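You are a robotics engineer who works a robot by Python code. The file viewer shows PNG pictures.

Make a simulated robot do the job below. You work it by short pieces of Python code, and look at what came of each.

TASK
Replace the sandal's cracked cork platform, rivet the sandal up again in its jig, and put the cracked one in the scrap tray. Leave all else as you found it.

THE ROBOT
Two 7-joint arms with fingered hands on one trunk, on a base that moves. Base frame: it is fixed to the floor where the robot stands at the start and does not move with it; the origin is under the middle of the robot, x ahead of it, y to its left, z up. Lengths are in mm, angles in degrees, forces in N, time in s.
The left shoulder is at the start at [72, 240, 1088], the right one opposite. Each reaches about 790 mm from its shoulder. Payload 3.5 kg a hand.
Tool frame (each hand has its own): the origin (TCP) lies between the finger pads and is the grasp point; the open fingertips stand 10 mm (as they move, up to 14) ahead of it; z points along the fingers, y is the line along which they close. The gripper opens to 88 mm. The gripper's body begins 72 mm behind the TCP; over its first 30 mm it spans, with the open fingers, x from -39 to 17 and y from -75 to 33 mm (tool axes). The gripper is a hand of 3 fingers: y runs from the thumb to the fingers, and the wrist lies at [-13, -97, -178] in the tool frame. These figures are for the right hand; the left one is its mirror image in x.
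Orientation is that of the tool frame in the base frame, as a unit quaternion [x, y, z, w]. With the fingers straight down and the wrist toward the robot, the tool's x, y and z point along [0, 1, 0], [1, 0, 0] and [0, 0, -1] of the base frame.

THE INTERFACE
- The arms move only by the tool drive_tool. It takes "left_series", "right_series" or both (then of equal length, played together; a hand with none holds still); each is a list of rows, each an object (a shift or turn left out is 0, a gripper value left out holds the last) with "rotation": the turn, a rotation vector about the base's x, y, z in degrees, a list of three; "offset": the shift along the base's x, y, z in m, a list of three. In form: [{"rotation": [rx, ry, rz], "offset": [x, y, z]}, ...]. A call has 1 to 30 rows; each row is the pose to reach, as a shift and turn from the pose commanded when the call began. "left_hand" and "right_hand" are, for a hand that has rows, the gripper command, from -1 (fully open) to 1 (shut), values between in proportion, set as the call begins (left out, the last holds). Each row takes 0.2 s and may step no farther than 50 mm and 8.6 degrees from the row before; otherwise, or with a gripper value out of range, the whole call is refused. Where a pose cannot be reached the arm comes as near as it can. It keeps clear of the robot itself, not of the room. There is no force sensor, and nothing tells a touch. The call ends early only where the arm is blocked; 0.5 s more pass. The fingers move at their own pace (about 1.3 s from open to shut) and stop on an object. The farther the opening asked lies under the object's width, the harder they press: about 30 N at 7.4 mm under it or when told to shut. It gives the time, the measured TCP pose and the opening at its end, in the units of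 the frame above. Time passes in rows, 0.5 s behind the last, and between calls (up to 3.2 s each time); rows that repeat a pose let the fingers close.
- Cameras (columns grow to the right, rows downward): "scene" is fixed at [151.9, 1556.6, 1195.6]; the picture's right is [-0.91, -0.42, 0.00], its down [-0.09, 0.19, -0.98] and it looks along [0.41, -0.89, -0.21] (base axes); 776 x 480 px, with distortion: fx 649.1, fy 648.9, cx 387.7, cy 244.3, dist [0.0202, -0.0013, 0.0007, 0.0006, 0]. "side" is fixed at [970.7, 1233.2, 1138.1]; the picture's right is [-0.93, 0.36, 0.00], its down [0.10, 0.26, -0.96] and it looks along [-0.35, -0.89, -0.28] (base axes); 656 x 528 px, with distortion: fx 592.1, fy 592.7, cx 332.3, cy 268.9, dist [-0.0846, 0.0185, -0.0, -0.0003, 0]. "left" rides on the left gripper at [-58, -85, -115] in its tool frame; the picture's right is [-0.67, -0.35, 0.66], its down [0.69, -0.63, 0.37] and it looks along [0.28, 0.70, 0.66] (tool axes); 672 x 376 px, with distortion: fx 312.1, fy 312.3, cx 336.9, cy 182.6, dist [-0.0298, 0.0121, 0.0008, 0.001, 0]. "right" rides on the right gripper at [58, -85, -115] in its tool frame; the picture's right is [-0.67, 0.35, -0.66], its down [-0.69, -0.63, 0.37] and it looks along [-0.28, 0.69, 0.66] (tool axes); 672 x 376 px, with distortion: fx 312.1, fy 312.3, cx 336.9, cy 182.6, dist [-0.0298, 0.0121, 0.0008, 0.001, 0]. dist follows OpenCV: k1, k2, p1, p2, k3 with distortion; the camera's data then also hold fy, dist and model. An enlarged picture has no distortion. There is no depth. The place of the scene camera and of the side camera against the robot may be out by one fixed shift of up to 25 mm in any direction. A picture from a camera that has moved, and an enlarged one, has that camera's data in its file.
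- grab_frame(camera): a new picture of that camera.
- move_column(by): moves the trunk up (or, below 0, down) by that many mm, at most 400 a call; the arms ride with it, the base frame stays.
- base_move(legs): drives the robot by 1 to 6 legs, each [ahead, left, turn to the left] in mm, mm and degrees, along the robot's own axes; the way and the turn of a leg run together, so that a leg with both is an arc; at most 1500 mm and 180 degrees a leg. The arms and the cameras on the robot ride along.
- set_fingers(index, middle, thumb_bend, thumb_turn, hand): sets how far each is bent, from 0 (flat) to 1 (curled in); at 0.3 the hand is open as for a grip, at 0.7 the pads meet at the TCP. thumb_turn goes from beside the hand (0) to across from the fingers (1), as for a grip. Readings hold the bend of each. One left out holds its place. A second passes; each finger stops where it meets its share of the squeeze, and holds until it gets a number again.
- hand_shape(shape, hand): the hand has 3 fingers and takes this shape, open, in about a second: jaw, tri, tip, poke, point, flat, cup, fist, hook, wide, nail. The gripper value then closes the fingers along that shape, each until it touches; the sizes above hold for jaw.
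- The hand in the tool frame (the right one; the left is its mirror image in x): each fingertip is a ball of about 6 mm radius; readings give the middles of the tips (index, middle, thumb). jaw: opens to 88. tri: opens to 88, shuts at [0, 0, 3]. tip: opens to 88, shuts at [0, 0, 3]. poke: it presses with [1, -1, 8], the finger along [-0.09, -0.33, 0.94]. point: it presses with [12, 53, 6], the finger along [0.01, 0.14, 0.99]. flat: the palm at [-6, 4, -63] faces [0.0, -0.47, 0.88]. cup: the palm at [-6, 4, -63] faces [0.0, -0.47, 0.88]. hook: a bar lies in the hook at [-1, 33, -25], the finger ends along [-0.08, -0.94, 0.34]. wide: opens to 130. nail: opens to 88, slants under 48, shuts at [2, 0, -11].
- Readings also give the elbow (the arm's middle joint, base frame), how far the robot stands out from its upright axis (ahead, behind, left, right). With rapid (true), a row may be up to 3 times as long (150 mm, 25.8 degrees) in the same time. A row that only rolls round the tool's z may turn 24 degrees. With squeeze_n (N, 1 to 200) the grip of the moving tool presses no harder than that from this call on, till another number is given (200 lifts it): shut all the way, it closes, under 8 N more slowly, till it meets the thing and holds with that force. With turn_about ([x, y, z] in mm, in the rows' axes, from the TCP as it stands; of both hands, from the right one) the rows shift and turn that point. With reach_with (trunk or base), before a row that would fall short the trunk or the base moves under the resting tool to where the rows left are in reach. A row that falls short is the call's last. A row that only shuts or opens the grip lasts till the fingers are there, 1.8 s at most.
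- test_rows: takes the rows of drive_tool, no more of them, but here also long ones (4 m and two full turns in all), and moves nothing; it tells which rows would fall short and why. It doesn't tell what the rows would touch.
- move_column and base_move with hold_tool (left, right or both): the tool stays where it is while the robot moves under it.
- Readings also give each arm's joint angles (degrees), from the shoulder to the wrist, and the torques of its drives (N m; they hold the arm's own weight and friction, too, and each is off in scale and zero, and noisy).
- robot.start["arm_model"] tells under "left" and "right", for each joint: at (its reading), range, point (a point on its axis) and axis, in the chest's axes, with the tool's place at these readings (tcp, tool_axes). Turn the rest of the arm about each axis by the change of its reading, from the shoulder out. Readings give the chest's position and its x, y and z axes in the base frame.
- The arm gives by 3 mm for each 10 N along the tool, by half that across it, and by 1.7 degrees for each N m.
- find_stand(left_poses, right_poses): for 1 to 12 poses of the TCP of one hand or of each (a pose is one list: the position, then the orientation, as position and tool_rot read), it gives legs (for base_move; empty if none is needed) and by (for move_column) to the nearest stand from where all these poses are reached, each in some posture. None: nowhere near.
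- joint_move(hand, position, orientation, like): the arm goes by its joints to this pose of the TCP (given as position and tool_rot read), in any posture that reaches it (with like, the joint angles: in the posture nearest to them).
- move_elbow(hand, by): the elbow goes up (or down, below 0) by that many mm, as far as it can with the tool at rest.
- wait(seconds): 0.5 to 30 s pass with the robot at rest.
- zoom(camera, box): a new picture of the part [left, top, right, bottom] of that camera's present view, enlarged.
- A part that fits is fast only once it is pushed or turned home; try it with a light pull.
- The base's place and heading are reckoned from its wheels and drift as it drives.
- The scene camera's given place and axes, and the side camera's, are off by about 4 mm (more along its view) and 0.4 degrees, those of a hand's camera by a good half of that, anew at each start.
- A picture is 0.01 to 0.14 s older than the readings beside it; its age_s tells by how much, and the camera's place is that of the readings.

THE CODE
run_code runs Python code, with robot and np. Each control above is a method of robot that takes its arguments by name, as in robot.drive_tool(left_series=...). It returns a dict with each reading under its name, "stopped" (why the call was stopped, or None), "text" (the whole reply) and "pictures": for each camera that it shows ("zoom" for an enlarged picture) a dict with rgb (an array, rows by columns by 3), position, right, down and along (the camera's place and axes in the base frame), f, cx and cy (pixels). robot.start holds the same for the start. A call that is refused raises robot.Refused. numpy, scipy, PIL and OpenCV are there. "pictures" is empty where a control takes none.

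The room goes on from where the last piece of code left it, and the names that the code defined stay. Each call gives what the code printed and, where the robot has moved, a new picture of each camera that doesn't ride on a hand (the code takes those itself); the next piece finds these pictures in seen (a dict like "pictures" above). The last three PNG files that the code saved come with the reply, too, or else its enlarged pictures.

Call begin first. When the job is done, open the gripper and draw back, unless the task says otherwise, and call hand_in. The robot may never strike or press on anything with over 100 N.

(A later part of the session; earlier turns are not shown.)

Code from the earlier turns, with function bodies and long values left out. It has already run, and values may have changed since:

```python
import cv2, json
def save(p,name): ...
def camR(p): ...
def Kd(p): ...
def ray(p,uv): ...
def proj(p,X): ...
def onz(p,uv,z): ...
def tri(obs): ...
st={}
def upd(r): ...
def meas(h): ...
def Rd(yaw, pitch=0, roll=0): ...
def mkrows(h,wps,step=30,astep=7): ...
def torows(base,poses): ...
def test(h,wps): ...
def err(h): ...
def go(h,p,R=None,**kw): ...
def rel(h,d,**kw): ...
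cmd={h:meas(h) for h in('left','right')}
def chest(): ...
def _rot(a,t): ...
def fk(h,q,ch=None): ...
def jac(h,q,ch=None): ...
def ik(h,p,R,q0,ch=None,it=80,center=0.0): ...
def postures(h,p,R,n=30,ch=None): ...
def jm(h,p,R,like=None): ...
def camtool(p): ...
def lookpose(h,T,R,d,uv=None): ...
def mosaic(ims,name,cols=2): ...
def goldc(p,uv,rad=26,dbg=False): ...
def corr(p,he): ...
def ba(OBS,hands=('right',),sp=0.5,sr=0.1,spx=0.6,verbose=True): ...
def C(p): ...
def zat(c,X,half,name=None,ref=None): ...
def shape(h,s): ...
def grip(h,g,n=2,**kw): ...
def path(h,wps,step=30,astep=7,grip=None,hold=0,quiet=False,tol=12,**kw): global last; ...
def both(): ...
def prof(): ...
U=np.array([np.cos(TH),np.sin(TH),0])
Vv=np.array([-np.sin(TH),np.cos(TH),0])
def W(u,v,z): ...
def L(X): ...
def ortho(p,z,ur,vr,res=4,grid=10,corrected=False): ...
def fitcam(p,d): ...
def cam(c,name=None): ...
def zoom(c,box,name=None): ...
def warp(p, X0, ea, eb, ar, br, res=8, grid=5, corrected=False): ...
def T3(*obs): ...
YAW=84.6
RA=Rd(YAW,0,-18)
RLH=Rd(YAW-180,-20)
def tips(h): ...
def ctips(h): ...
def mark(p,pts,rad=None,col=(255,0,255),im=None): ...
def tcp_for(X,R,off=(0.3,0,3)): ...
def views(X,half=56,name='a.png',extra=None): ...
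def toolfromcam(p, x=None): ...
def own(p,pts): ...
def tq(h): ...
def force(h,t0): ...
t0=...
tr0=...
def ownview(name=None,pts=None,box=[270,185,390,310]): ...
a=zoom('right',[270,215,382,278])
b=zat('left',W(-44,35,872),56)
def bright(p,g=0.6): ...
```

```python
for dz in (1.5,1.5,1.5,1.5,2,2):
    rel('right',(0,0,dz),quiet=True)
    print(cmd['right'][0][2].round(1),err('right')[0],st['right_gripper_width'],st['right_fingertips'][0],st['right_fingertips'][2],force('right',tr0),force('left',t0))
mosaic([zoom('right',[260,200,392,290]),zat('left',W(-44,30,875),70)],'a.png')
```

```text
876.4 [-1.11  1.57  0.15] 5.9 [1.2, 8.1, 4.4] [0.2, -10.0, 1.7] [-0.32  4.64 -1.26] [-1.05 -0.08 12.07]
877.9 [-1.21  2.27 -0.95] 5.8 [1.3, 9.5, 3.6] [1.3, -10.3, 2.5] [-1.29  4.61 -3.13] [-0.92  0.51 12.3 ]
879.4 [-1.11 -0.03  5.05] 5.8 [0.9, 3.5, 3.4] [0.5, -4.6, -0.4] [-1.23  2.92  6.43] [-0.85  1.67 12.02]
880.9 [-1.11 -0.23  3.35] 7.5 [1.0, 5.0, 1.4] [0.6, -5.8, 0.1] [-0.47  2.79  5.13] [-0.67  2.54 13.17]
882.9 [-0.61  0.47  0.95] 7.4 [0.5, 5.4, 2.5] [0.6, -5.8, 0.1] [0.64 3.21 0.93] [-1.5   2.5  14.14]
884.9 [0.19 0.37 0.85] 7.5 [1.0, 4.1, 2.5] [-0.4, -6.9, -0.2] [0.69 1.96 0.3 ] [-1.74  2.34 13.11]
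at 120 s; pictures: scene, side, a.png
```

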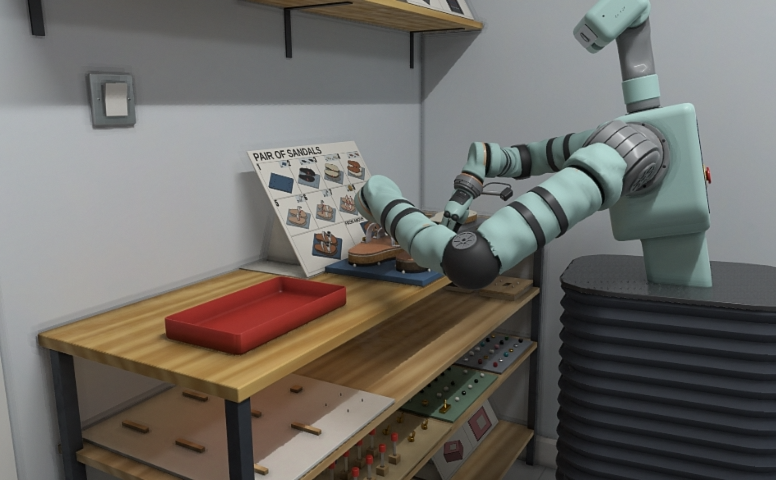

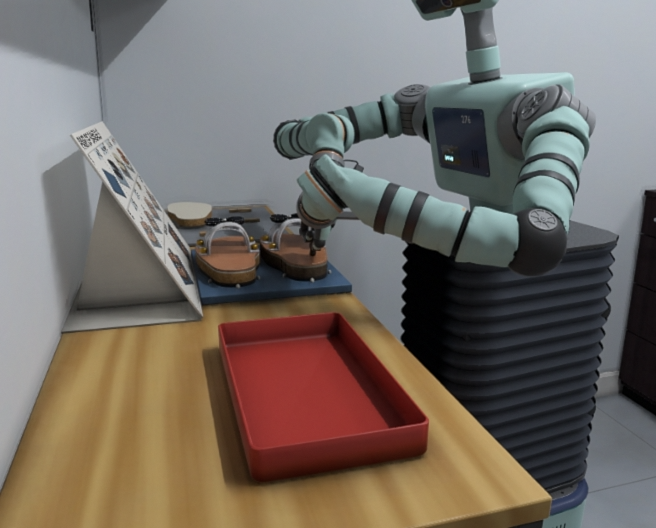

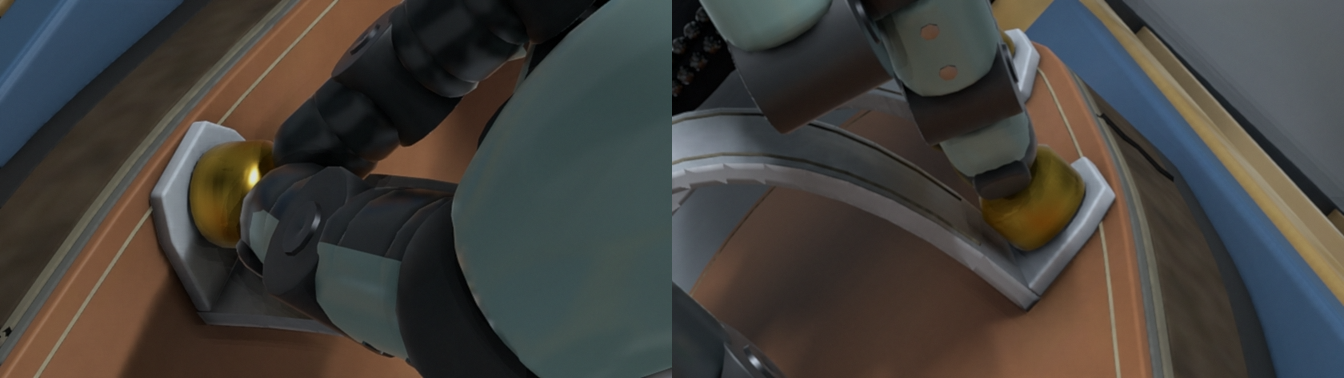

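```python
rel('right',(0,0,5)); grip('right',0.4,n=4)
go('right',tcp_for(W(-43.5,30,873),RA),RA,step=6,hold=2)
print(L(tips('right')),force('right',tr0))
def ring(c,r,n=40):
    t=np.linspace(0,2*np.pi,n)[:,None]; return np.array(c)+r*(np.cos(t)*U+np.sin(t)*Vv)
def poly(p,im,X,col=(0,255,0),q=None):
    c=proj(q or C(p),X); cv2.polylines(im,[np.round(c*8).astype(np.int32)],False,col,1,cv2.LINE_AA,3); return im
a=zoom('right',[255,205,367,290]); b=zat('left',W(-44,35,872),56)
ia=bright(a);ib=bright(b)
for p,im in((a,ia),(b,ib)):
    for z in(867,873): poly(p,im,ring(W(-44,30,z),6.25))
    poly(p,im,[W(-37,19,864.5),W(-37,41,864.5),W(-34.5,41,864.5)],(0,255,255))
mark(a,own(a,[[0.3,18.8,3],[0.3,-18.8,3]]),6,im=ia)
mark(b,[W(-43.5,48.8,873)],6,im=ib)
mosaic([cv2.resize(i,None,fx=1.6,fy=1.6,interpolation=cv2.INTER_CUBIC) for i in(ia,ib)],'a.png',cols=1)
```

```text
right at [618.7 262.8 889.5] err [-0.31 -0.03 -0.45] [-0.08 -0.07  0.05] w 2.1
right grip 0.4 w 27.1 [[-0.1, 18.9, 2.9], [-7.6, -2.4, -40.2], [0.5, -20.2, 2.7]] [0.58, 0.93, 0.58, 1.0]
right at [619.6 262.3 876.2] err [-0.2  -0.45  0.25] [-0.08 -0.07  0.05] w 27.1
[[-43.32  48.43 873.45]
 [-49.55  27.18 916.78]
 [-43.92   9.33 873.51]] [ 0.43 -0.88 -0.11]
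at 125 s; pictures: scene, side, a.png
```

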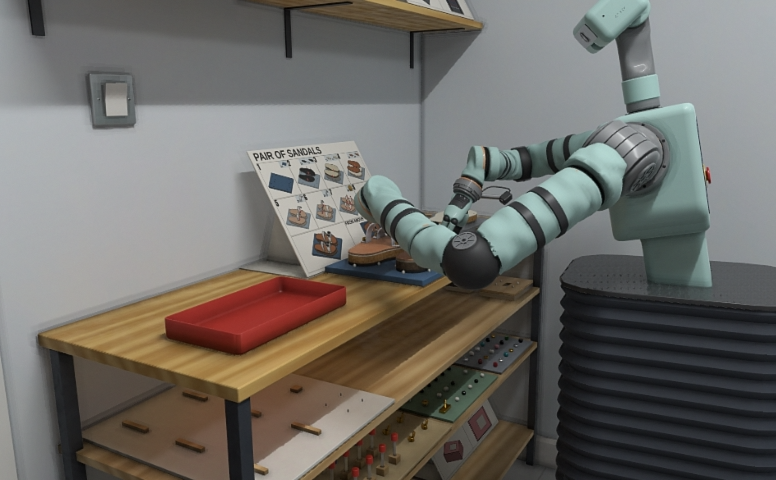

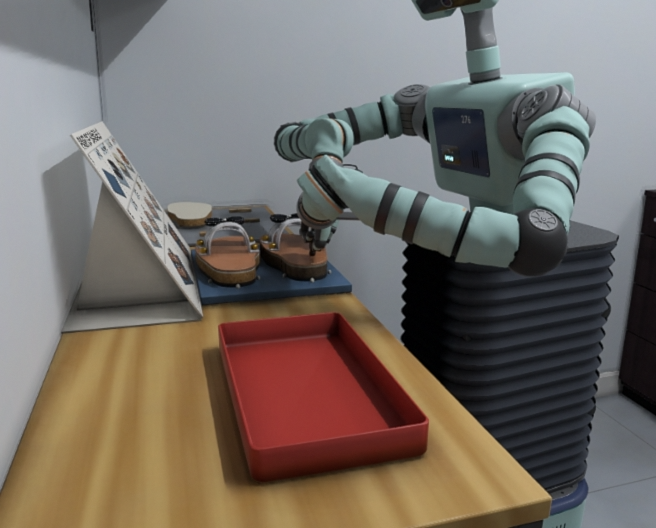

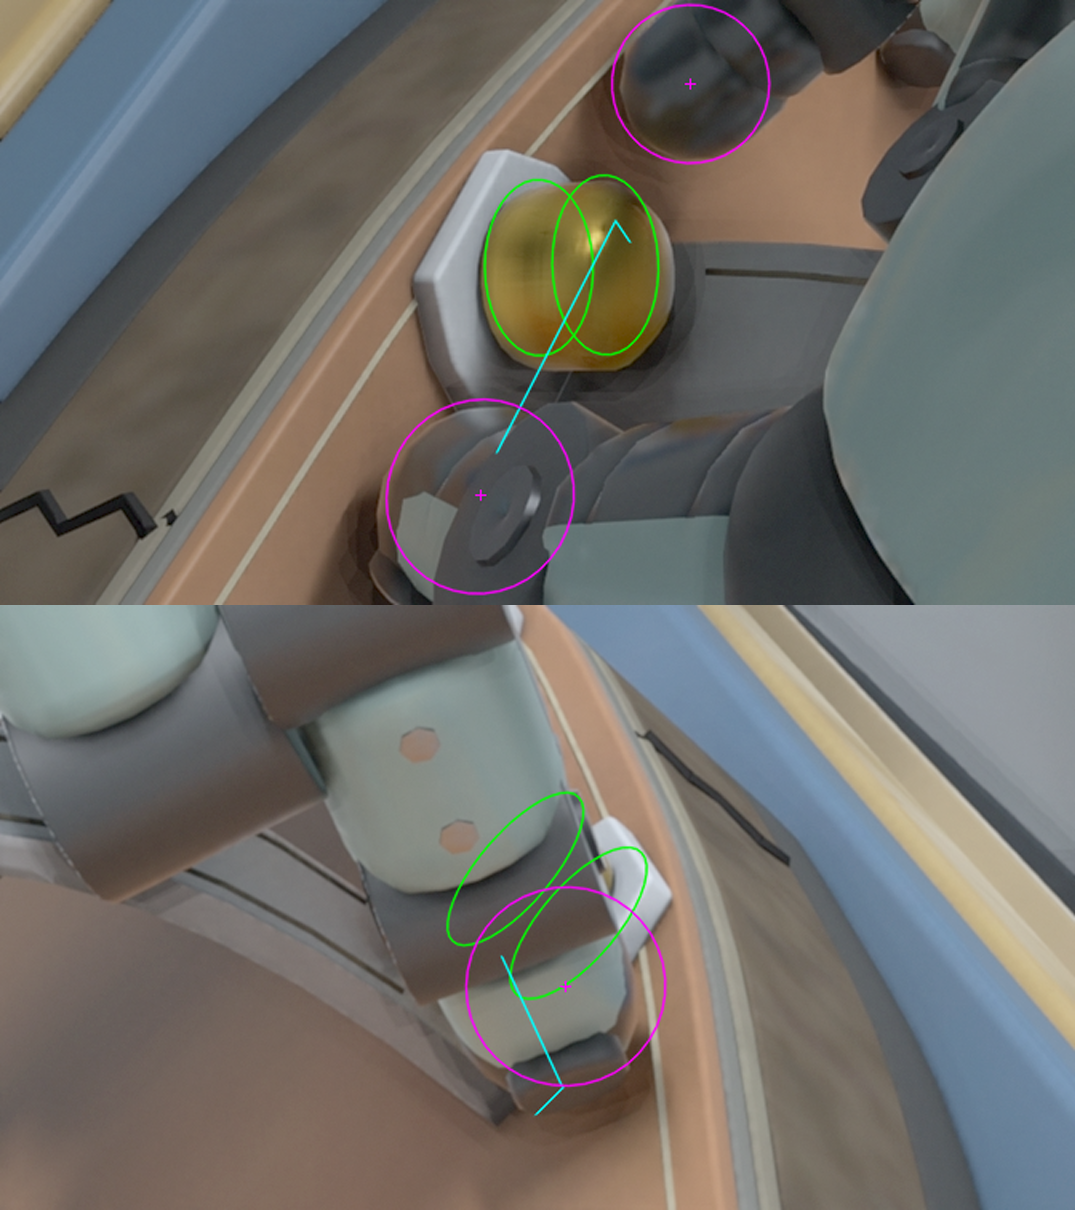

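```python
go('right',tcp_for(W(-43.3,30.3,869.8),RA),RA,step=3,hold=1); print(force('right',tr0))
grip('right',1,n=6,squeeze_n=6); print(err('right'),force('right',tr0),L(tips('right')))
grip('right',1,n=4,squeeze_n=20); print(err('right'),force('right',tr0),L(tips('right')))
a=zoom('right',[255,205,367,290]); b=zat('left',W(-44,35,872),56)
mosaic([bright(a),bright(b)],'a.png')
```

```text
right at [619.7 262.6 874.6] err [-0.33 -0.43  1.85] [-0.05 -0.09 -0.18] w 27.5
[-0.97 -2.71  6.51]
right grip 1 w 5.8 [[-0.3, 9.6, 3.7], [-7.2, -2.3, -41.7], [-0.2, -11.8, 3.8]] [0.65, 0.95, 0.66, 1.0]
(array([0.67, 2.47, 4.05]), array([ 0.27, -0.11, -0.01])) [1.65 1.5  5.58] [[-42.07  42.44 873.42]
 [-49.61  30.32 918.66]
 [-42.14  21.04 873.19]]
right grip 1 w 4.0 [[1.0, 7.9, 4.0], [-6.9, -2.8, -48.9], [-1.0, -11.0, 1.8]] [0.67, 1.0, 0.66, 1.0]
(array([-0.63,  0.77,  2.05]), array([ 0.29, -0.11, -0.13])) [ 2.84 -0.35  6.38] [[-44.33  38.93 870.73]
 [-53.27  27.97 923.41]
 [-43.16  20.01 873.34]]
at 129 s; pictures: scene, side, a.png
```

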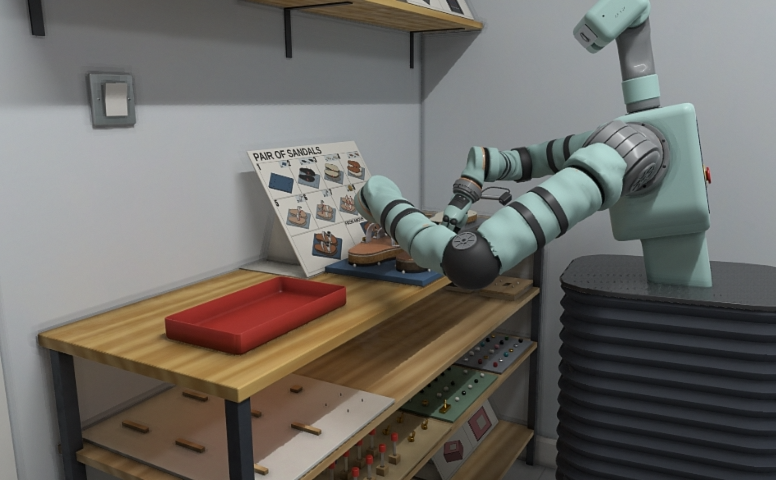

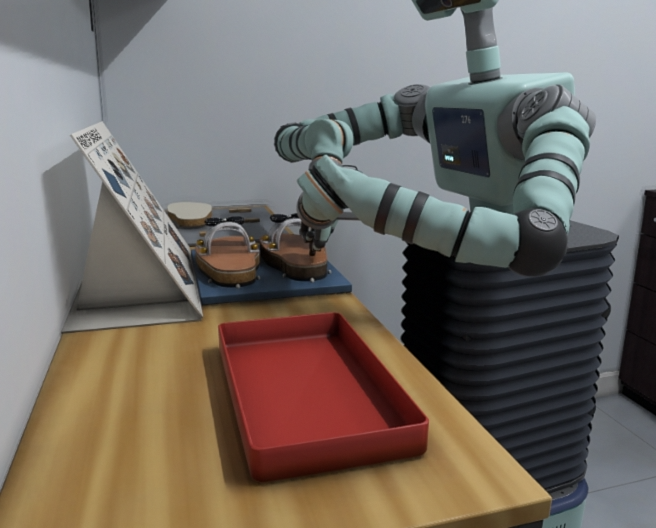

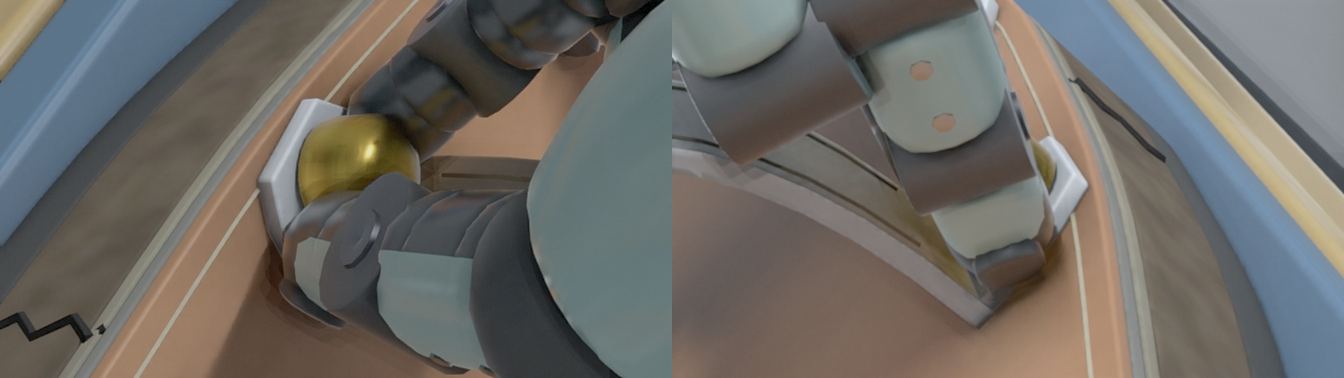

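```python
for dz in (2,1.5,1,1,1,1,1,1):
    rel('right',(0,0,dz),quiet=True)
    ft=np.array(st['right_fingertips'])
    print(cmd['right'][0][2].round(1),err('right')[0],st['right_gripper_width'],ft[0],ft[2],force('right',tr0),force('left',t0))
    if ft[0,1]-ft[2,1]<15: break
a=zoom('right',[255,205,367,290]); b=zat('left',W(-44,35,872),56)
mosaic([bright(a),bright(b)],'a.png')
```

```text
874.7 [-0.53  0.57  0.25] 4.0 [1.  7.9 4. ] [-1.6 -9.9  3.2] [ 3.67 -1.85  1.64] [-2.11  3.79 12.4 ]
876.2 [2.37 0.57 0.65] 3.8 [1.  7.9 4. ] [  0.3 -10.5   2.2] [ 4.01 -0.48 -1.23] [-2.39  3.3  11.74]
877.2 [2.67 0.37 0.05] 3.7 [1.  7.9 4. ] [  0.3 -10.5   2.2] [ 2.96 -1.04 -1.97] [-2.53  3.52 12.12]
878.2 [ 2.57  0.67 -0.85] 3.7 [1.  7.9 4. ] [  0.3 -10.5   2.2] [ 2.63 -4.05 -2.22] [-3.01  4.41 12.54]
879.2 [ 0.77 -0.53  3.05] 3.2 [1.6 3.1 2.4] [-1.2 -4.4  1.2] [ 4.26 -2.63  5.88] [-2.61  4.29 11.74]
at 131 s; pictures: scene, side, a.png
```

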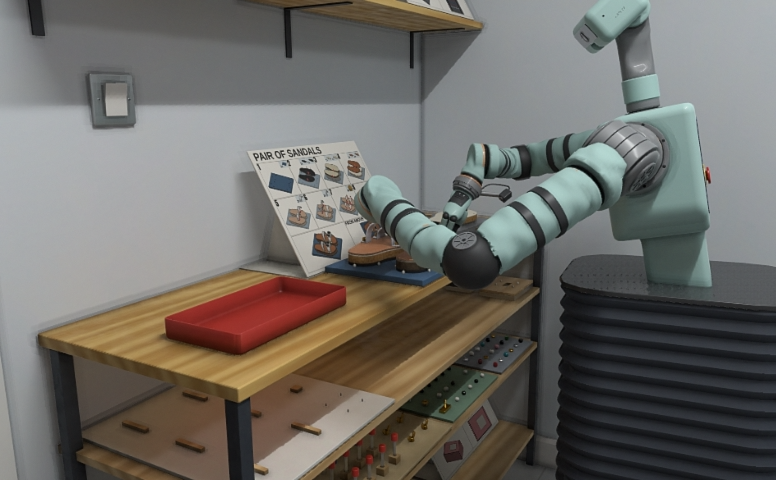

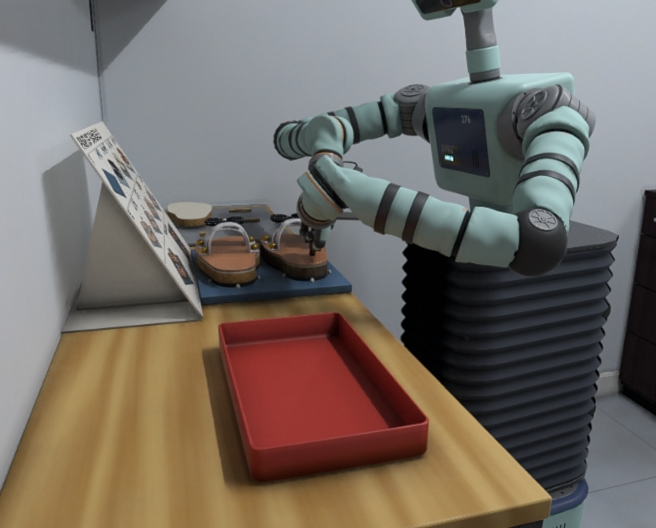

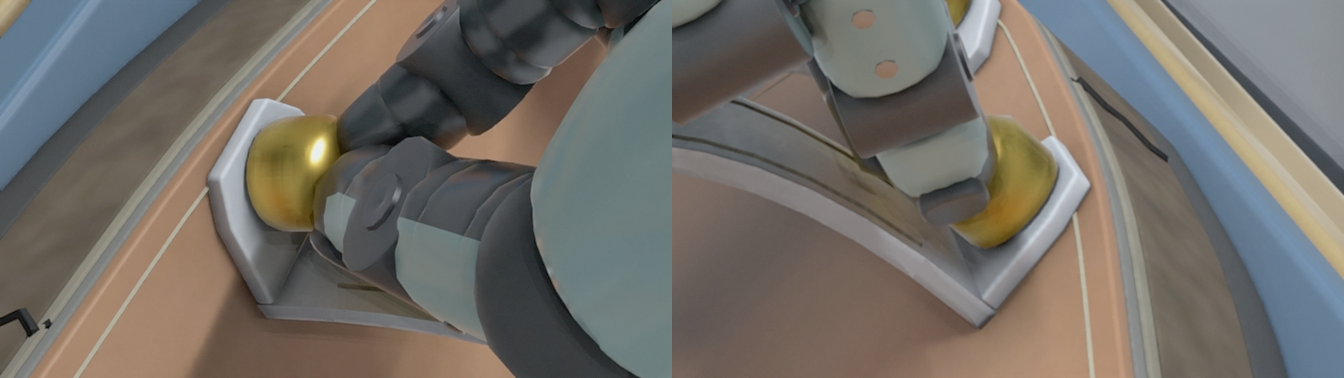

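```python
rel('right',(0,0,6),quiet=True); grip('right',0.4,n=4)
go('right',tcp_for(W(-44,30.3,876),RA),RA,step=6,hold=1); tr0=tq('right')
go('right',tcp_for(W(-44,30.3,869),RA),RA,step=3,hold=1); print(force('right',tr0))
grip('right',1,n=6,squeeze_n=10); print(err('right'),force('right',tr0),L(tips('right')))
ims=[]
def snap(): ims.extend([bright(zoom('right',[255,205,367,290])),bright(zoom('left',boxL))])
uv=proj(C(cam('left')),W(-44,35,872))[0]; boxL=[uv[0]-56,uv[1]-31,uv[0]+56,uv[1]+31]
snap()
for dz in (4,2,1.5):
    rel('right',(0,0,dz),quiet=True)
    ft=np.array(st['right_fingertips'])
    print(cmd['right'][0][2].round(1),err('right')[0],st['right_gripper_width'],ft[0],ft[2],force('right',tr0),force('left',t0)); snap()
    if ft[0,1]-ft[2,1]<15: break
mosaic(ims,'a.png')
```

```text
right grip 0.4 w 26.5 [[-0.1, 19.4, 3.7], [-7.2, -2.4, -39.9], [0.1, -20.2, 2.1]] [0.58, 0.93, 0.59, 1.0]
right at [618.3 263.6 879.4] err [-1.03  0.5   0.45] [0.03 0.04 0.07] w 26.5
right at [617.9 262.9 874.4] err [-1.43 -0.2   2.45] [-0.07 -0.07 -0.06] w 27.1
[-0.02  0.33  6.  ]
right grip 1 w 4.7 [[0.7, 8.2, 4.2], [-7.2, -2.4, -39.9], [-0.4, -13.1, 3.5]] [0.64, 0.93, 0.65, 1.0]
(array([-1.73,  1.4 ,  3.95]), array([ 0.38, -0.23,  0.01])) [0.87 5.66 6.64] [[-45.85  39.76 871.75]
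 [-52.11  28.85 916.04]
 [-45.03  18.46 872.61]]
875.9 [-2.23  0.9   0.15] 4.2 [1.5 6.6 3.7] [ -0.2 -12.    2.1] [-1.66  3.63 -0.72] [-2.01  3.27 11.91]
877.9 [-1.43  1.1  -1.35] 3.4 [1.5 6.6 3.7] [  0.7 -12.6   3.3] [-1.38  5.78 -4.35] [-1.49  3.35 11.43]
879.4 [-1.73  0.8  -2.35] 3.0 [0.7 7.8 3.5] [  1.5 -11.4   3.1] [-0.85  6.28 -5.08] [-0.81  2.42 10.78]
at 139 s; pictures: scene, side, a.png
```

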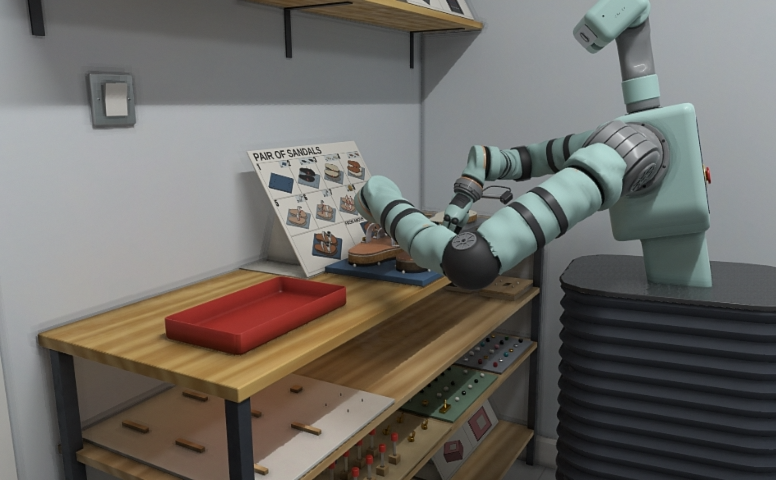

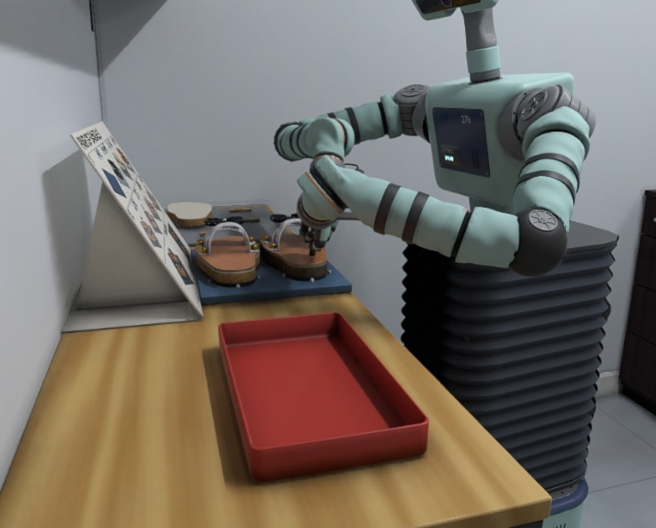

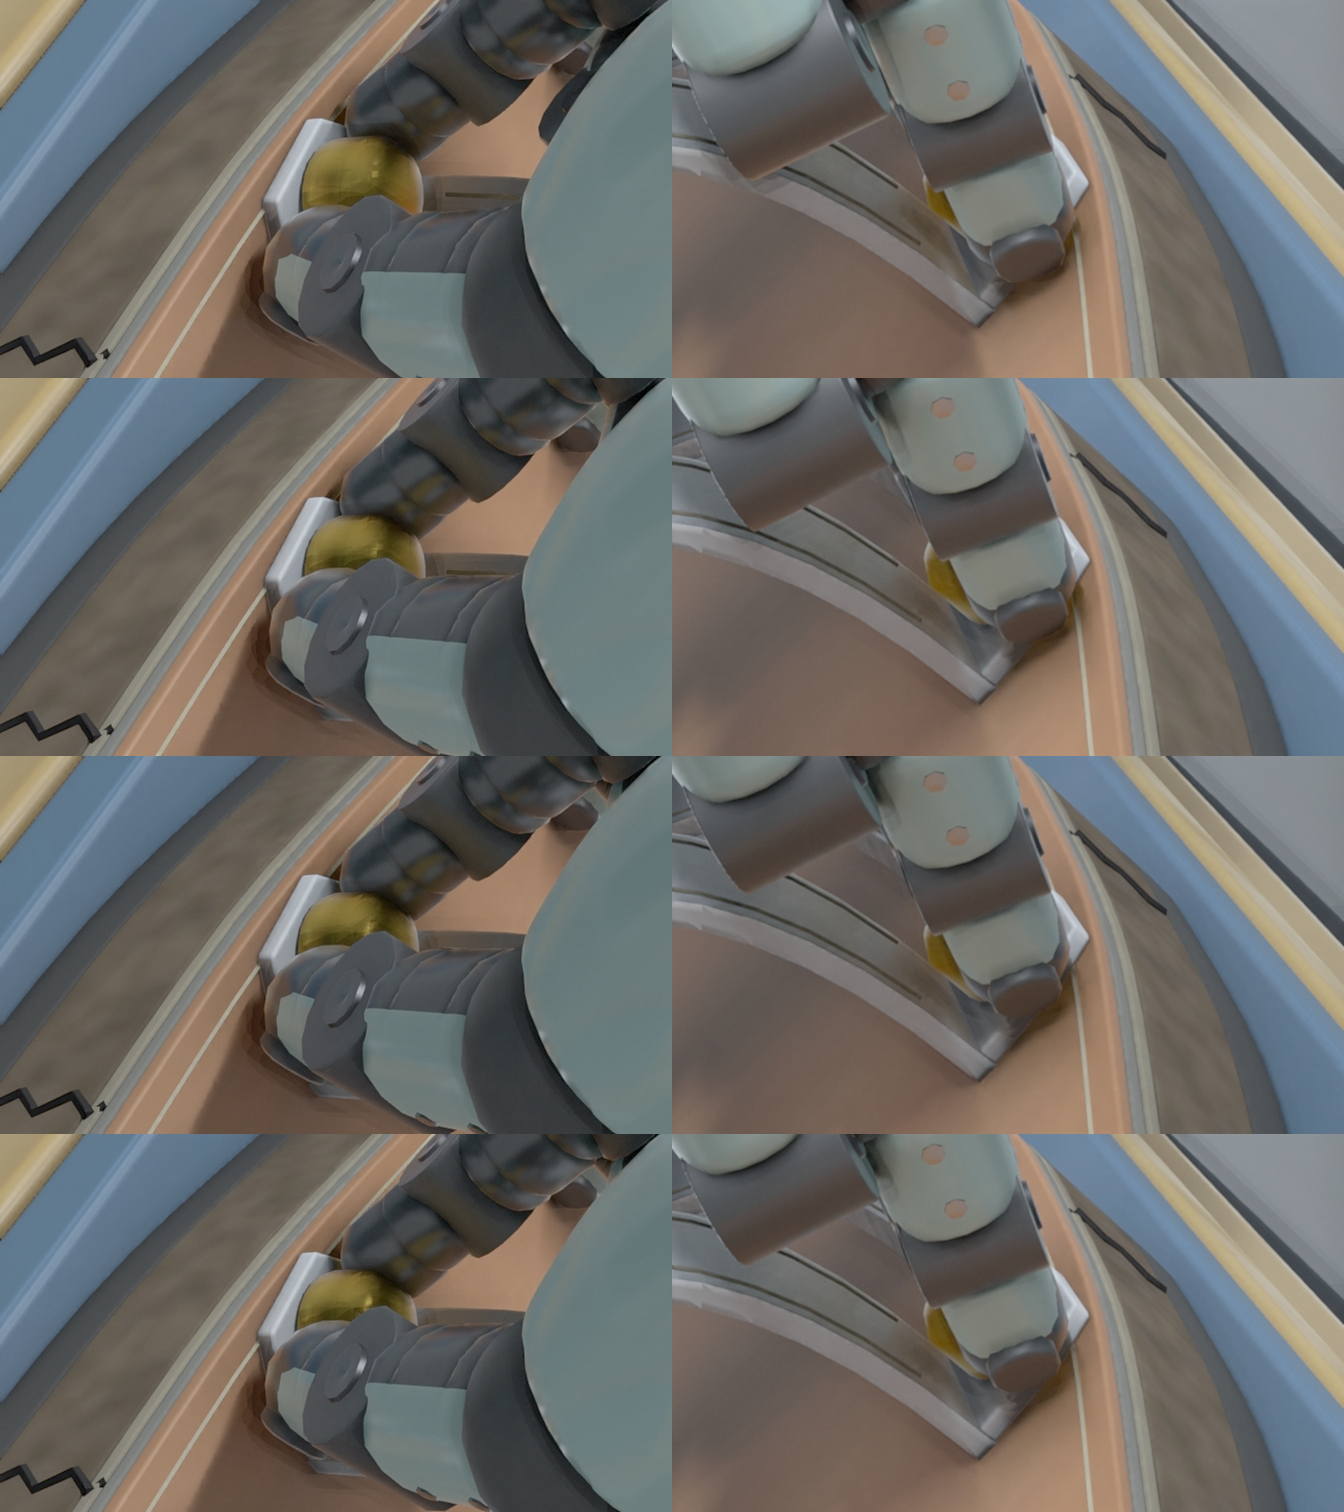

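```python
ims=[]
for dz in (1,1,1,1):
    rel('right',(0,0,dz),quiet=True)
    ft=np.array(st['right_fingertips'])
    print(cmd['right'][0][2].round(1),err('right')[0],st['right_gripper_width'],ft[0],ft[2],force('right',tr0),force('left',t0)); snap()
    if ft[0,1]-ft[2,1]<15: break
mosaic(ims,'a.png')
```

```text
880.4 [-2.83  1.1   3.15] 3.0 [2.4 3.2 3.2] [ 1.  -6.3  1.3] [-0.77  5.7   3.73] [-1.43  4.18 11.89]
at 139 s; pictures: scene, side, a.png
```

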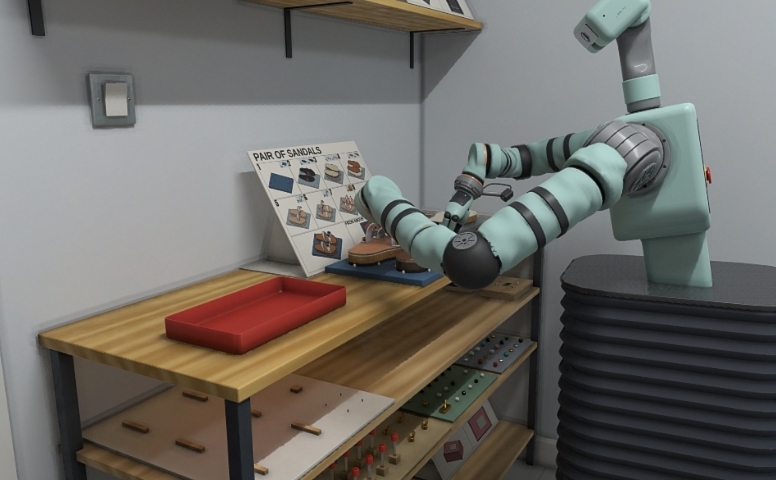

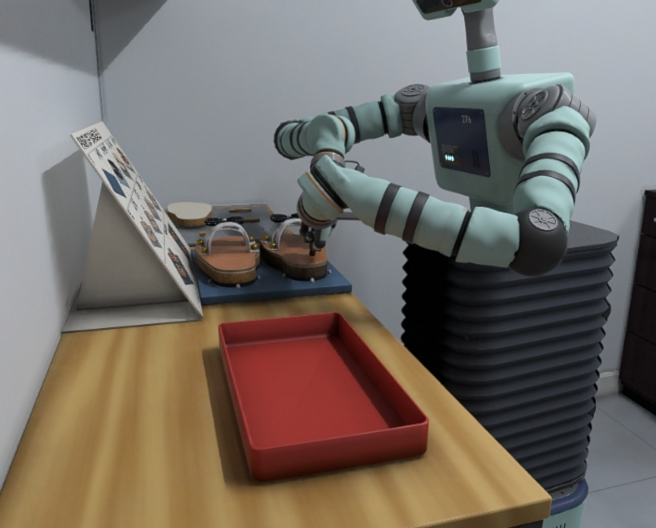

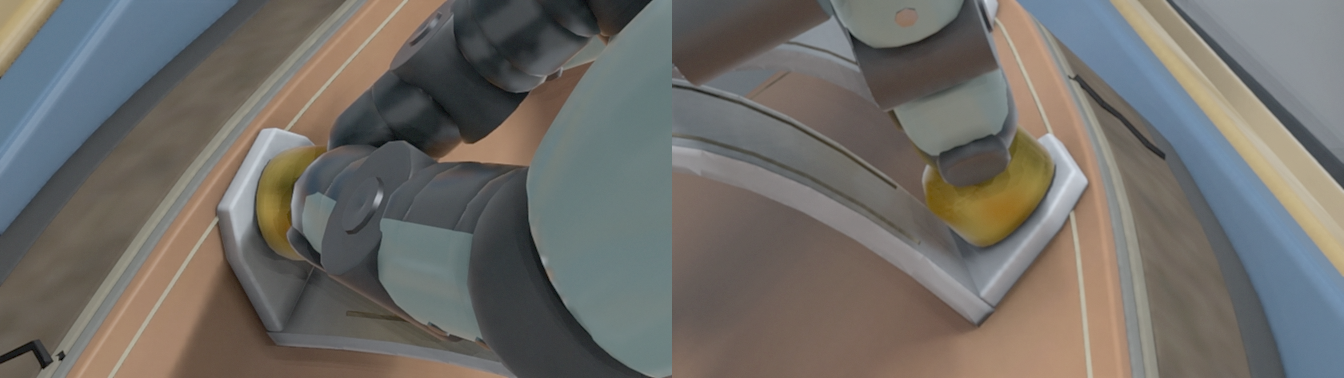

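```python
rel('right',(0,0,6),quiet=True); grip('right',0.45,n=4)
go('right',tcp_for(W(-43.6,31.5,876),RA),RA,step=6,hold=1); tr0=tq('right')
go('right',tcp_for(W(-43.6,31.5,869.5),RA),RA,step=3,hold=1); print(force('right',tr0))
p0=cmd['right'][0].copy()
path('right',[(p0,None),(p0,None),(p0,None),(p0+[0,0,16],None)],grip=1,squeeze_n=16)
print(st['right_fingertips'],force('right',tr0),force('left',t0))
ims=[];snap(); mosaic(ims,'a.png')
```

```text
right grip 0.45 w 23.6 [[0.2, 18.0, 3.1], [-8.4, -3.1, -39.3], [0.3, -18.8, 1.9]] [0.59, 0.93, 0.59, 1.0]
right at [617.8 264.6 878.5] err [-2.05  0.35 -0.45] [-0.08  0.04  0.05] w 23.6
right at [619.8 264.2 874.8] err [-0.05 -0.05  2.35] [ 0.18 -0.1  -0.14] w 23.9
[ 0.78 -0.25  4.16]
right at [618.4 264.2 888.3] err [-1.45 -0.05 -0.15] [-0.07 -0.07 -0.06] w 4.7
[[3.2, 1.4, 2.2], [-7.3, -2.4, -41.1], [-0.1, -8.5, 1.0]] [-0.82 -1.08 -0.14] [-1.25  3.6  11.57]
at 145 s; pictures: scene, side, a.png
```

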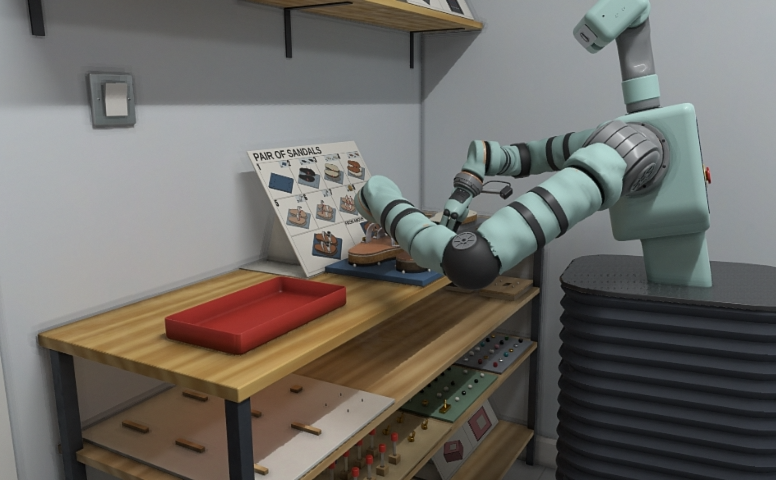

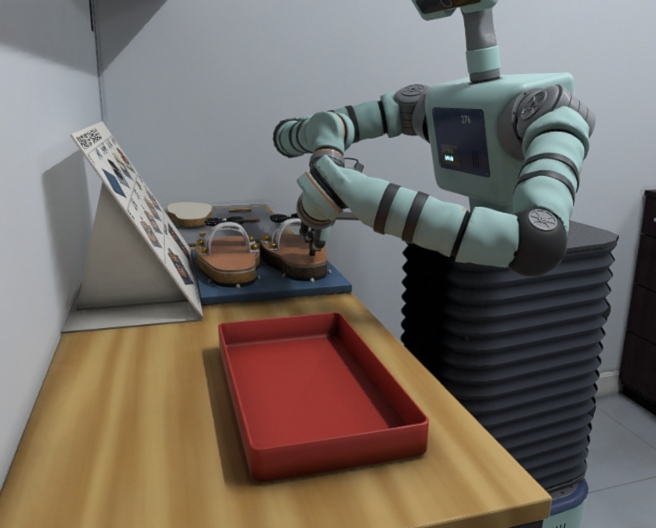

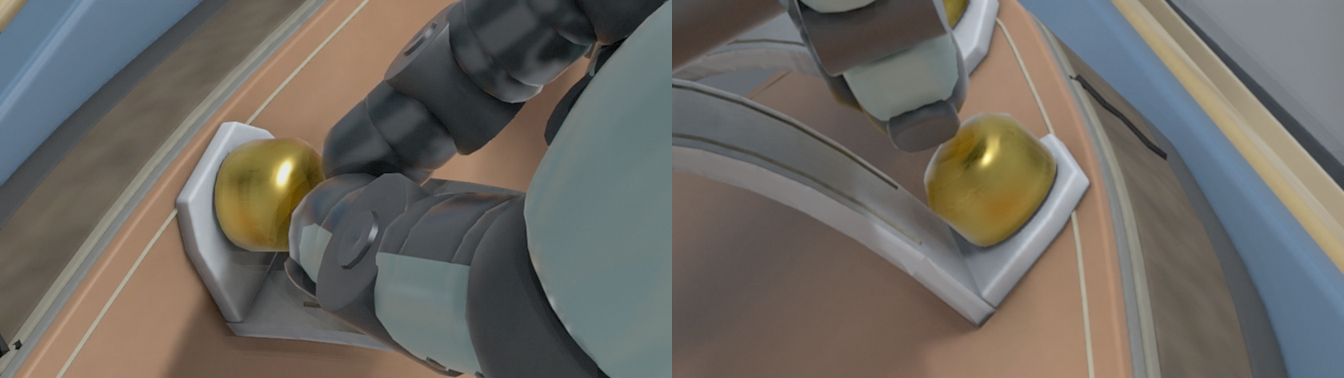

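```python
rel('right',(-10,0,60),quiet=True); grip('right',0.4,n=3)
go('right',W(-60,-30,955),Rd(5))
shape('right','nail')
ims=[]
for g in (0.45,0.6,0.75):
    grip('right',g,n=5,squeeze_n=5)
    tp,tR=meas('right'); z=zat('left',tp+tR@np.array([0,0,-15]),75)
    ims.append(bright(warp(z,tp,tR[:,1],-tR[:,2],(-50,50),(-5,50),res=10),0.7))
mosaic(ims,'a.png',cols=1)
```

```text
right grip 0.4 w 26.7 [[0.1, 19.0, 3.5], [-8.2, -3.0, -40.4], [-0.9, -20.0, 2.6]] [0.57, 0.93, 0.57, 1.0]
right at [597.9 204.8 954.7] err [-0.47  0.29 -0.3 ] [-0.08 -0.08 -0.38] w 26.7
nail [[-0.1, 47.9, 2.1], [-8.2, -3.0, -40.4], [-0.2, -48.8, 1.1]] 81.5 [0.31, 0.93, 0.34, 0.98]
right grip 0.45 w 24.3 [[2.8, 18.7, -10.7], [-8.8, -2.6, -39.3], [0.7, -18.0, -12.2]] [0.7, 0.93, 0.5, 1.0]
right grip 0.6 w 18.5 [[2.1, 14.6, -9.6], [-7.4, -3.1, -39.8], [0.8, -14.6, -11.5]] [0.71, 0.93, 0.5, 1.0]
right grip 0.75 w 10.7 [[1.5, 12.4, -10.5], [-7.4, -3.1, -39.8], [1.6, -11.8, -11.0]] [0.73, 0.93, 0.5, 1.0]
at 159 s; pictures: scene, side, a.png
```

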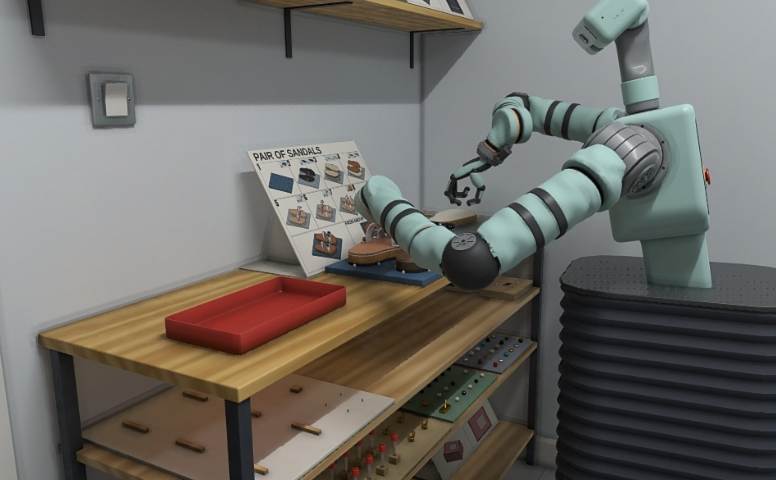

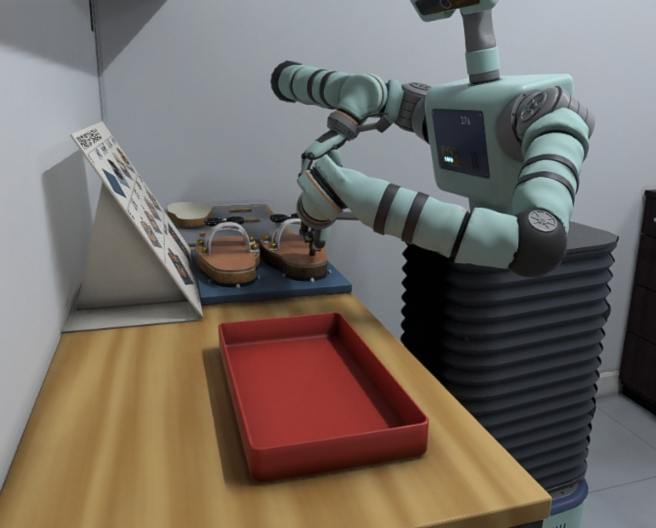

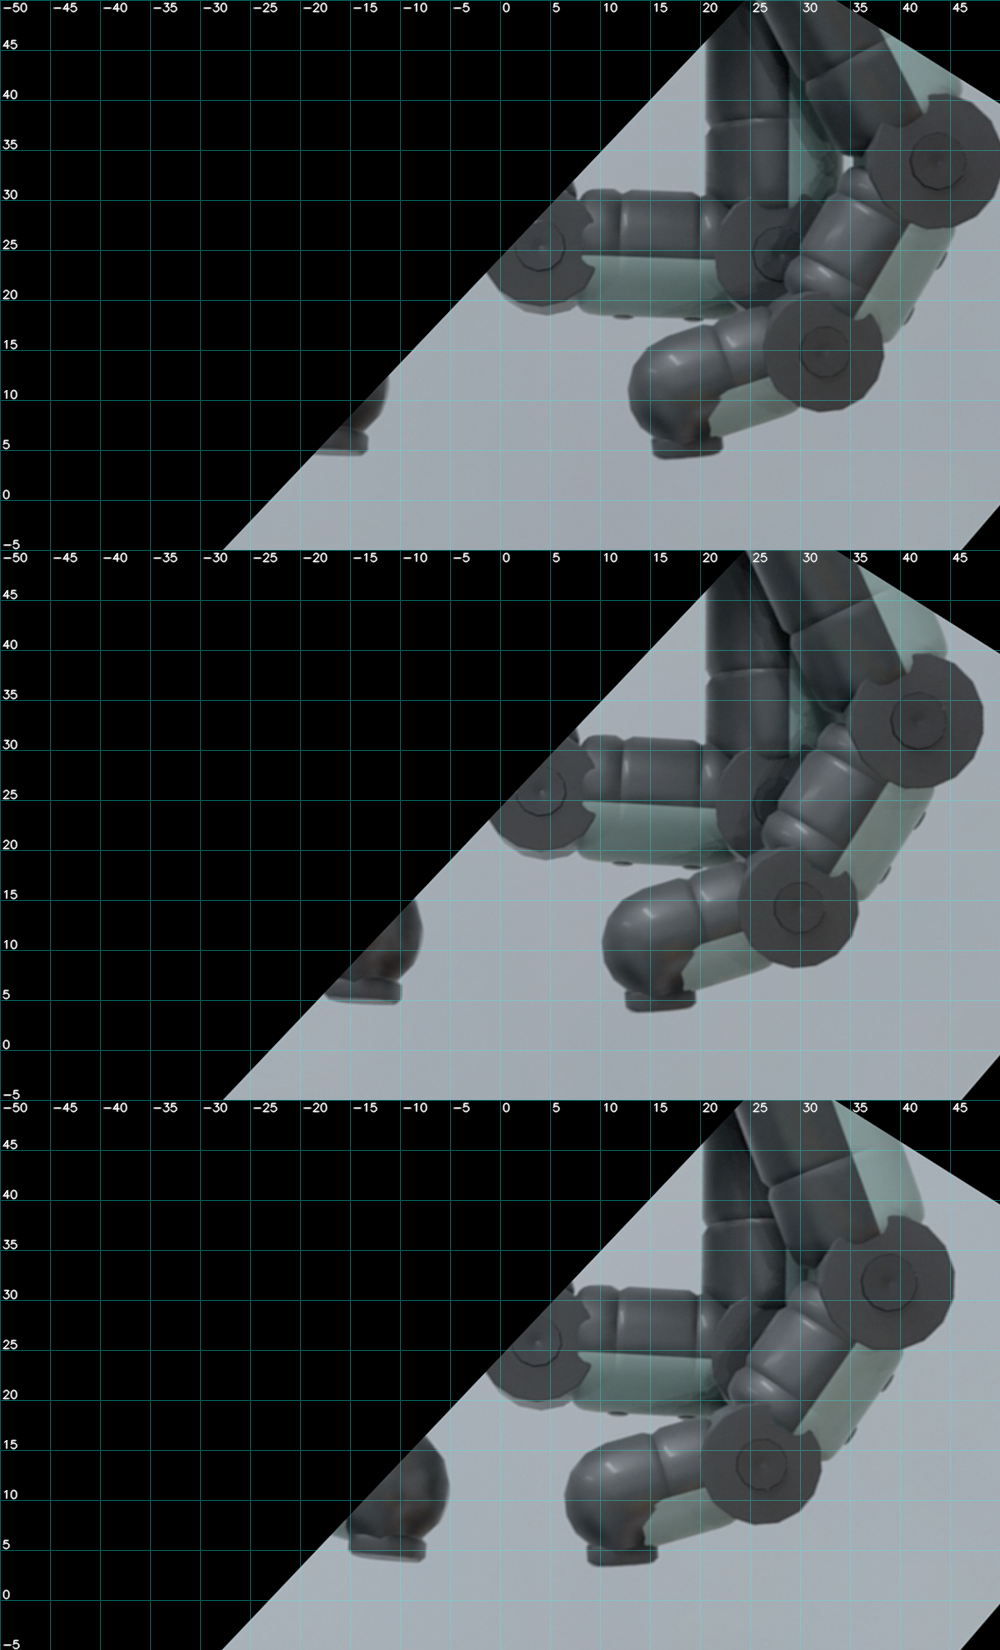

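```python
rel('left',(0,0,20),step=10)
RLH2=Rd(-72,-20)
go('left',tcp_for(W(8,88,885),RLH2,(-2,0,3)),RLH2)
go('left',tcp_for(W(8,88,875),RLH2,(-2,0,3)),RLH2,step=10); t0=tq('left')
go('left',tcp_for(W(8,88,863),RLH2,(-2,0,3)),RLH2,step=4); print(force('left',t0))
grip('right',0.5,n=4)
RC=Rd(YAW,0,3); NO=(1.6,0,-3.7)   # nail bottom in tool frame
path('right',[(W(-20,0,960),RC),(W(44,30,950),RC),(tcp_for(W(44,30,885),RC,NO),RC)],step=20,hold=1)
print(L(tips('right')),st['right_joint angles'])
def nailview(c,X,name='a.png'):
    a=zoom('right',[265,190,395,300]); s=zat('side',X,55)
    ft=np.array(st['right_fingertips'])
    ia=mark(a,own(a,ft[[0,2]]),5.5,im=bright(a)); 
    for z in(866.5,873): poly(a,ia,ring(W(*c,z),6.25))
    mosaic([ia,bright(s,0.7)],name)
nailview((44,30),W(44,30,880))
```

```text
left at [655.6 319.9 887.1] err [-0.95 -0.68  1.28] [0.06 0.   0.16] w 0.0
left at [678.6 317.5 888.4] err [-0.16  0.32  0.58] [ 0.05  0.1  -0.26] w 0.0
left at [679.7 318.2 878.1] err [0.94 1.02 0.28] [ 0.07 -0.01 -0.24] w 0.0
left at [677.6 317.9 873.1] err [-1.16  0.72  7.28] [-0.23 -0.29 -0.21] w 0.0
[ 0.39  1.62 13.34]
right grip 0.5 w 21.0 [[1.4, 17.1, -9.6], [-7.4, -3.1, -39.8], [0.4, -18.9, -10.8]] [0.71, 0.93, 0.5, 1.0]
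right at [708.  254.3 881.5] err [-0.95 -0.02  0.28] [-0.25  0.11  0.02] w 21.0
[[ 43.57  47.03 891.08]
 [ 53.99  26.97 920.86]
 [ 44.65  11.04 892.39]] [80.1, 27.0, -52.1, 77.5, 110.0, -81.7, -2.0]
at 170 s; pictures: scene, side, a.png
```

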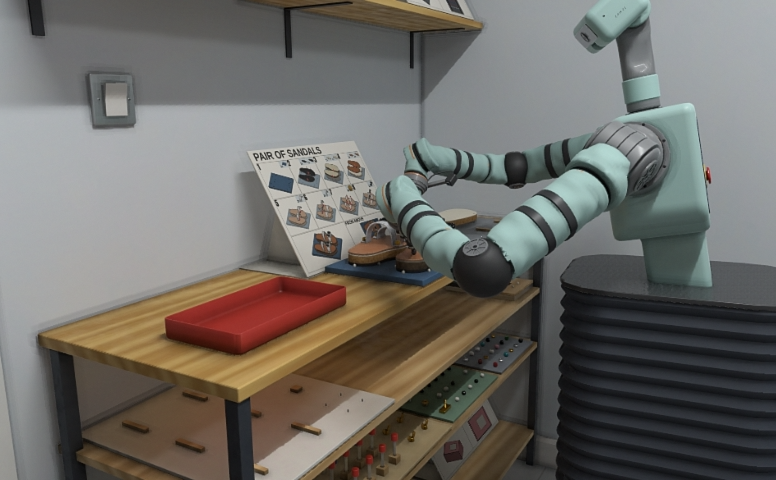

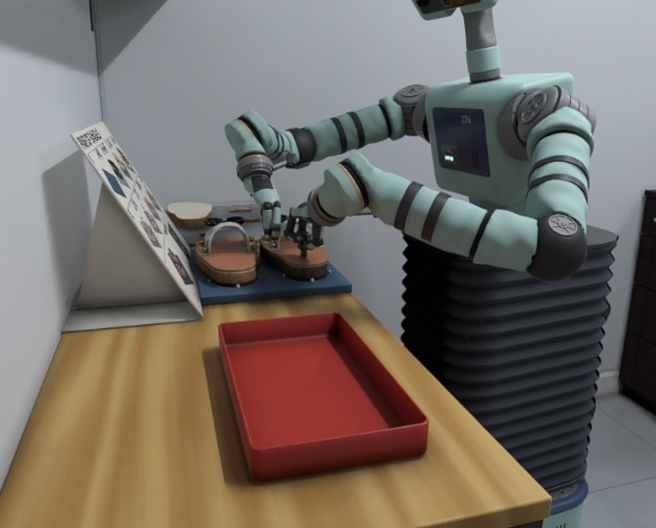

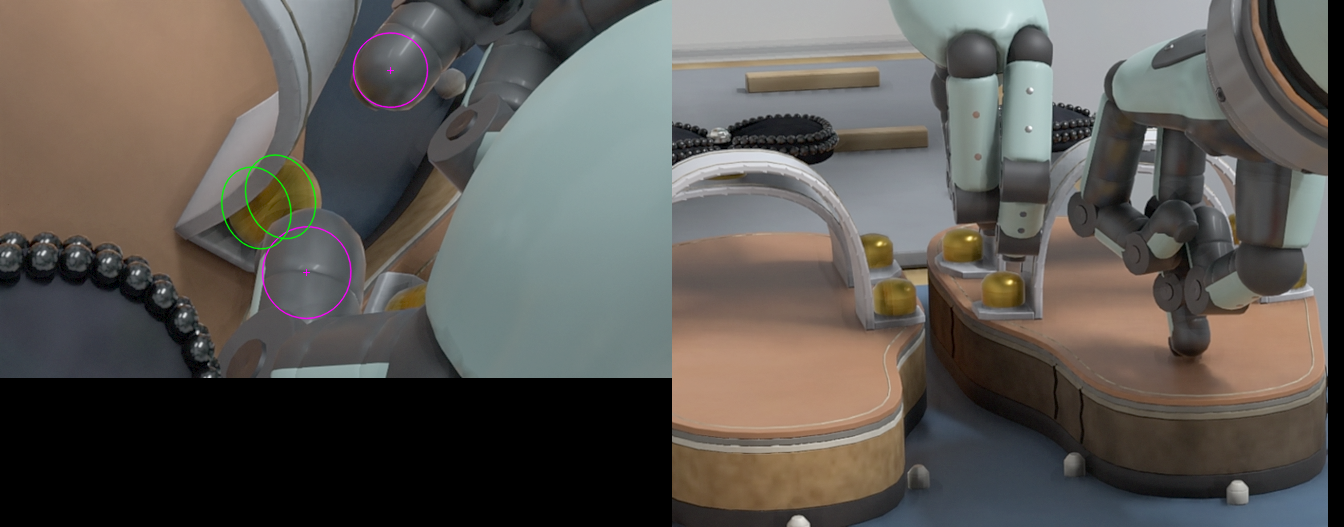

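```python
def rep(tag=''):
    ft=np.array(st['right_fingertips']); print(tag,L(cmd['right'][0]),err('right')[0],st['right_gripper_width'],ft[0],ft[2],'F',force('right',tr0),'FL',force('left',t0)[2].round(1))
go('right',tcp_for(W(44.3,30.5,872),RC,NO),RC,step=6,quiet=True); tr0=tq('right')
go('right',tcp_for(W(44.3,30.5,868.5),RC,NO),RC,step=6,quiet=True); rep()
grip('right',0.72,n=3,squeeze_n=5); rep()
for z in(867,866,865):
    go('right',tcp_for(W(44.3,30.5,z),RC,NO),RC,step=6,quiet=True); rep(z)
grip('right',1,n=3,squeeze_n=12); rep()
nailview((44,30),W(44,30,880))
```

```text
[ 45.7   30.5  864.72] [ 0.3   1.31 -1.22] 21.0 [ 1.4 17.1 -9.6] [  0.4 -18.9 -10.8] F [ 1.23  1.31 -0.39] FL 11.9
right grip 0.72 w 12.5 [[2.8, 11.5, -11.1], [-6.6, -2.5, -39.0], [1.3, -12.8, -11.1]] [0.73, 0.93, 0.5, 1.0]
 [ 45.7   30.5  864.72] [-0.1   0.71 -0.12] 12.5 [  2.8  11.5 -11.1] [  1.3 -12.8 -11.1] F [0.75 0.46 0.72] FL 12.1
867 [ 45.7   30.5  863.22] [ 0.5   0.61 -0.32] 12.5 [  2.8  11.5 -11.1] [  1.3 -12.8 -11.1] F [ 1.41  1.01 -0.2 ] FL 11.5
866 [ 45.7   30.5  862.22] [-0.6  -0.29  1.48] 13.1 [  2.8  11.5 -11.1] [  1.7 -13.6 -12.3] F [1.1  0.86 0.48] FL 11.3
865 [ 45.7   30.5  861.22] [-0.8  -0.39  2.08] 13.1 [  2.8  11.5 -11.1] [  1.7 -13.6 -12.3] F [ 0.28 -1.04  1.94] FL 11.4
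right grip 1 w 9.1 [[2.7, 8.3, -10.7], [-6.8, -2.7, -47.3], [2.2, -12.6, -11.5]] [0.74, 0.98, 0.5, 1.0]
 [ 45.7   30.5  861.22] [-0.1  -0.59  0.78] 9.1 [  2.7   8.3 -10.7] [  2.2 -12.6 -11.5] F [ 0.45 -0.42  2.98] FL 12.4
at 177 s; pictures: scene, side, a.png
```

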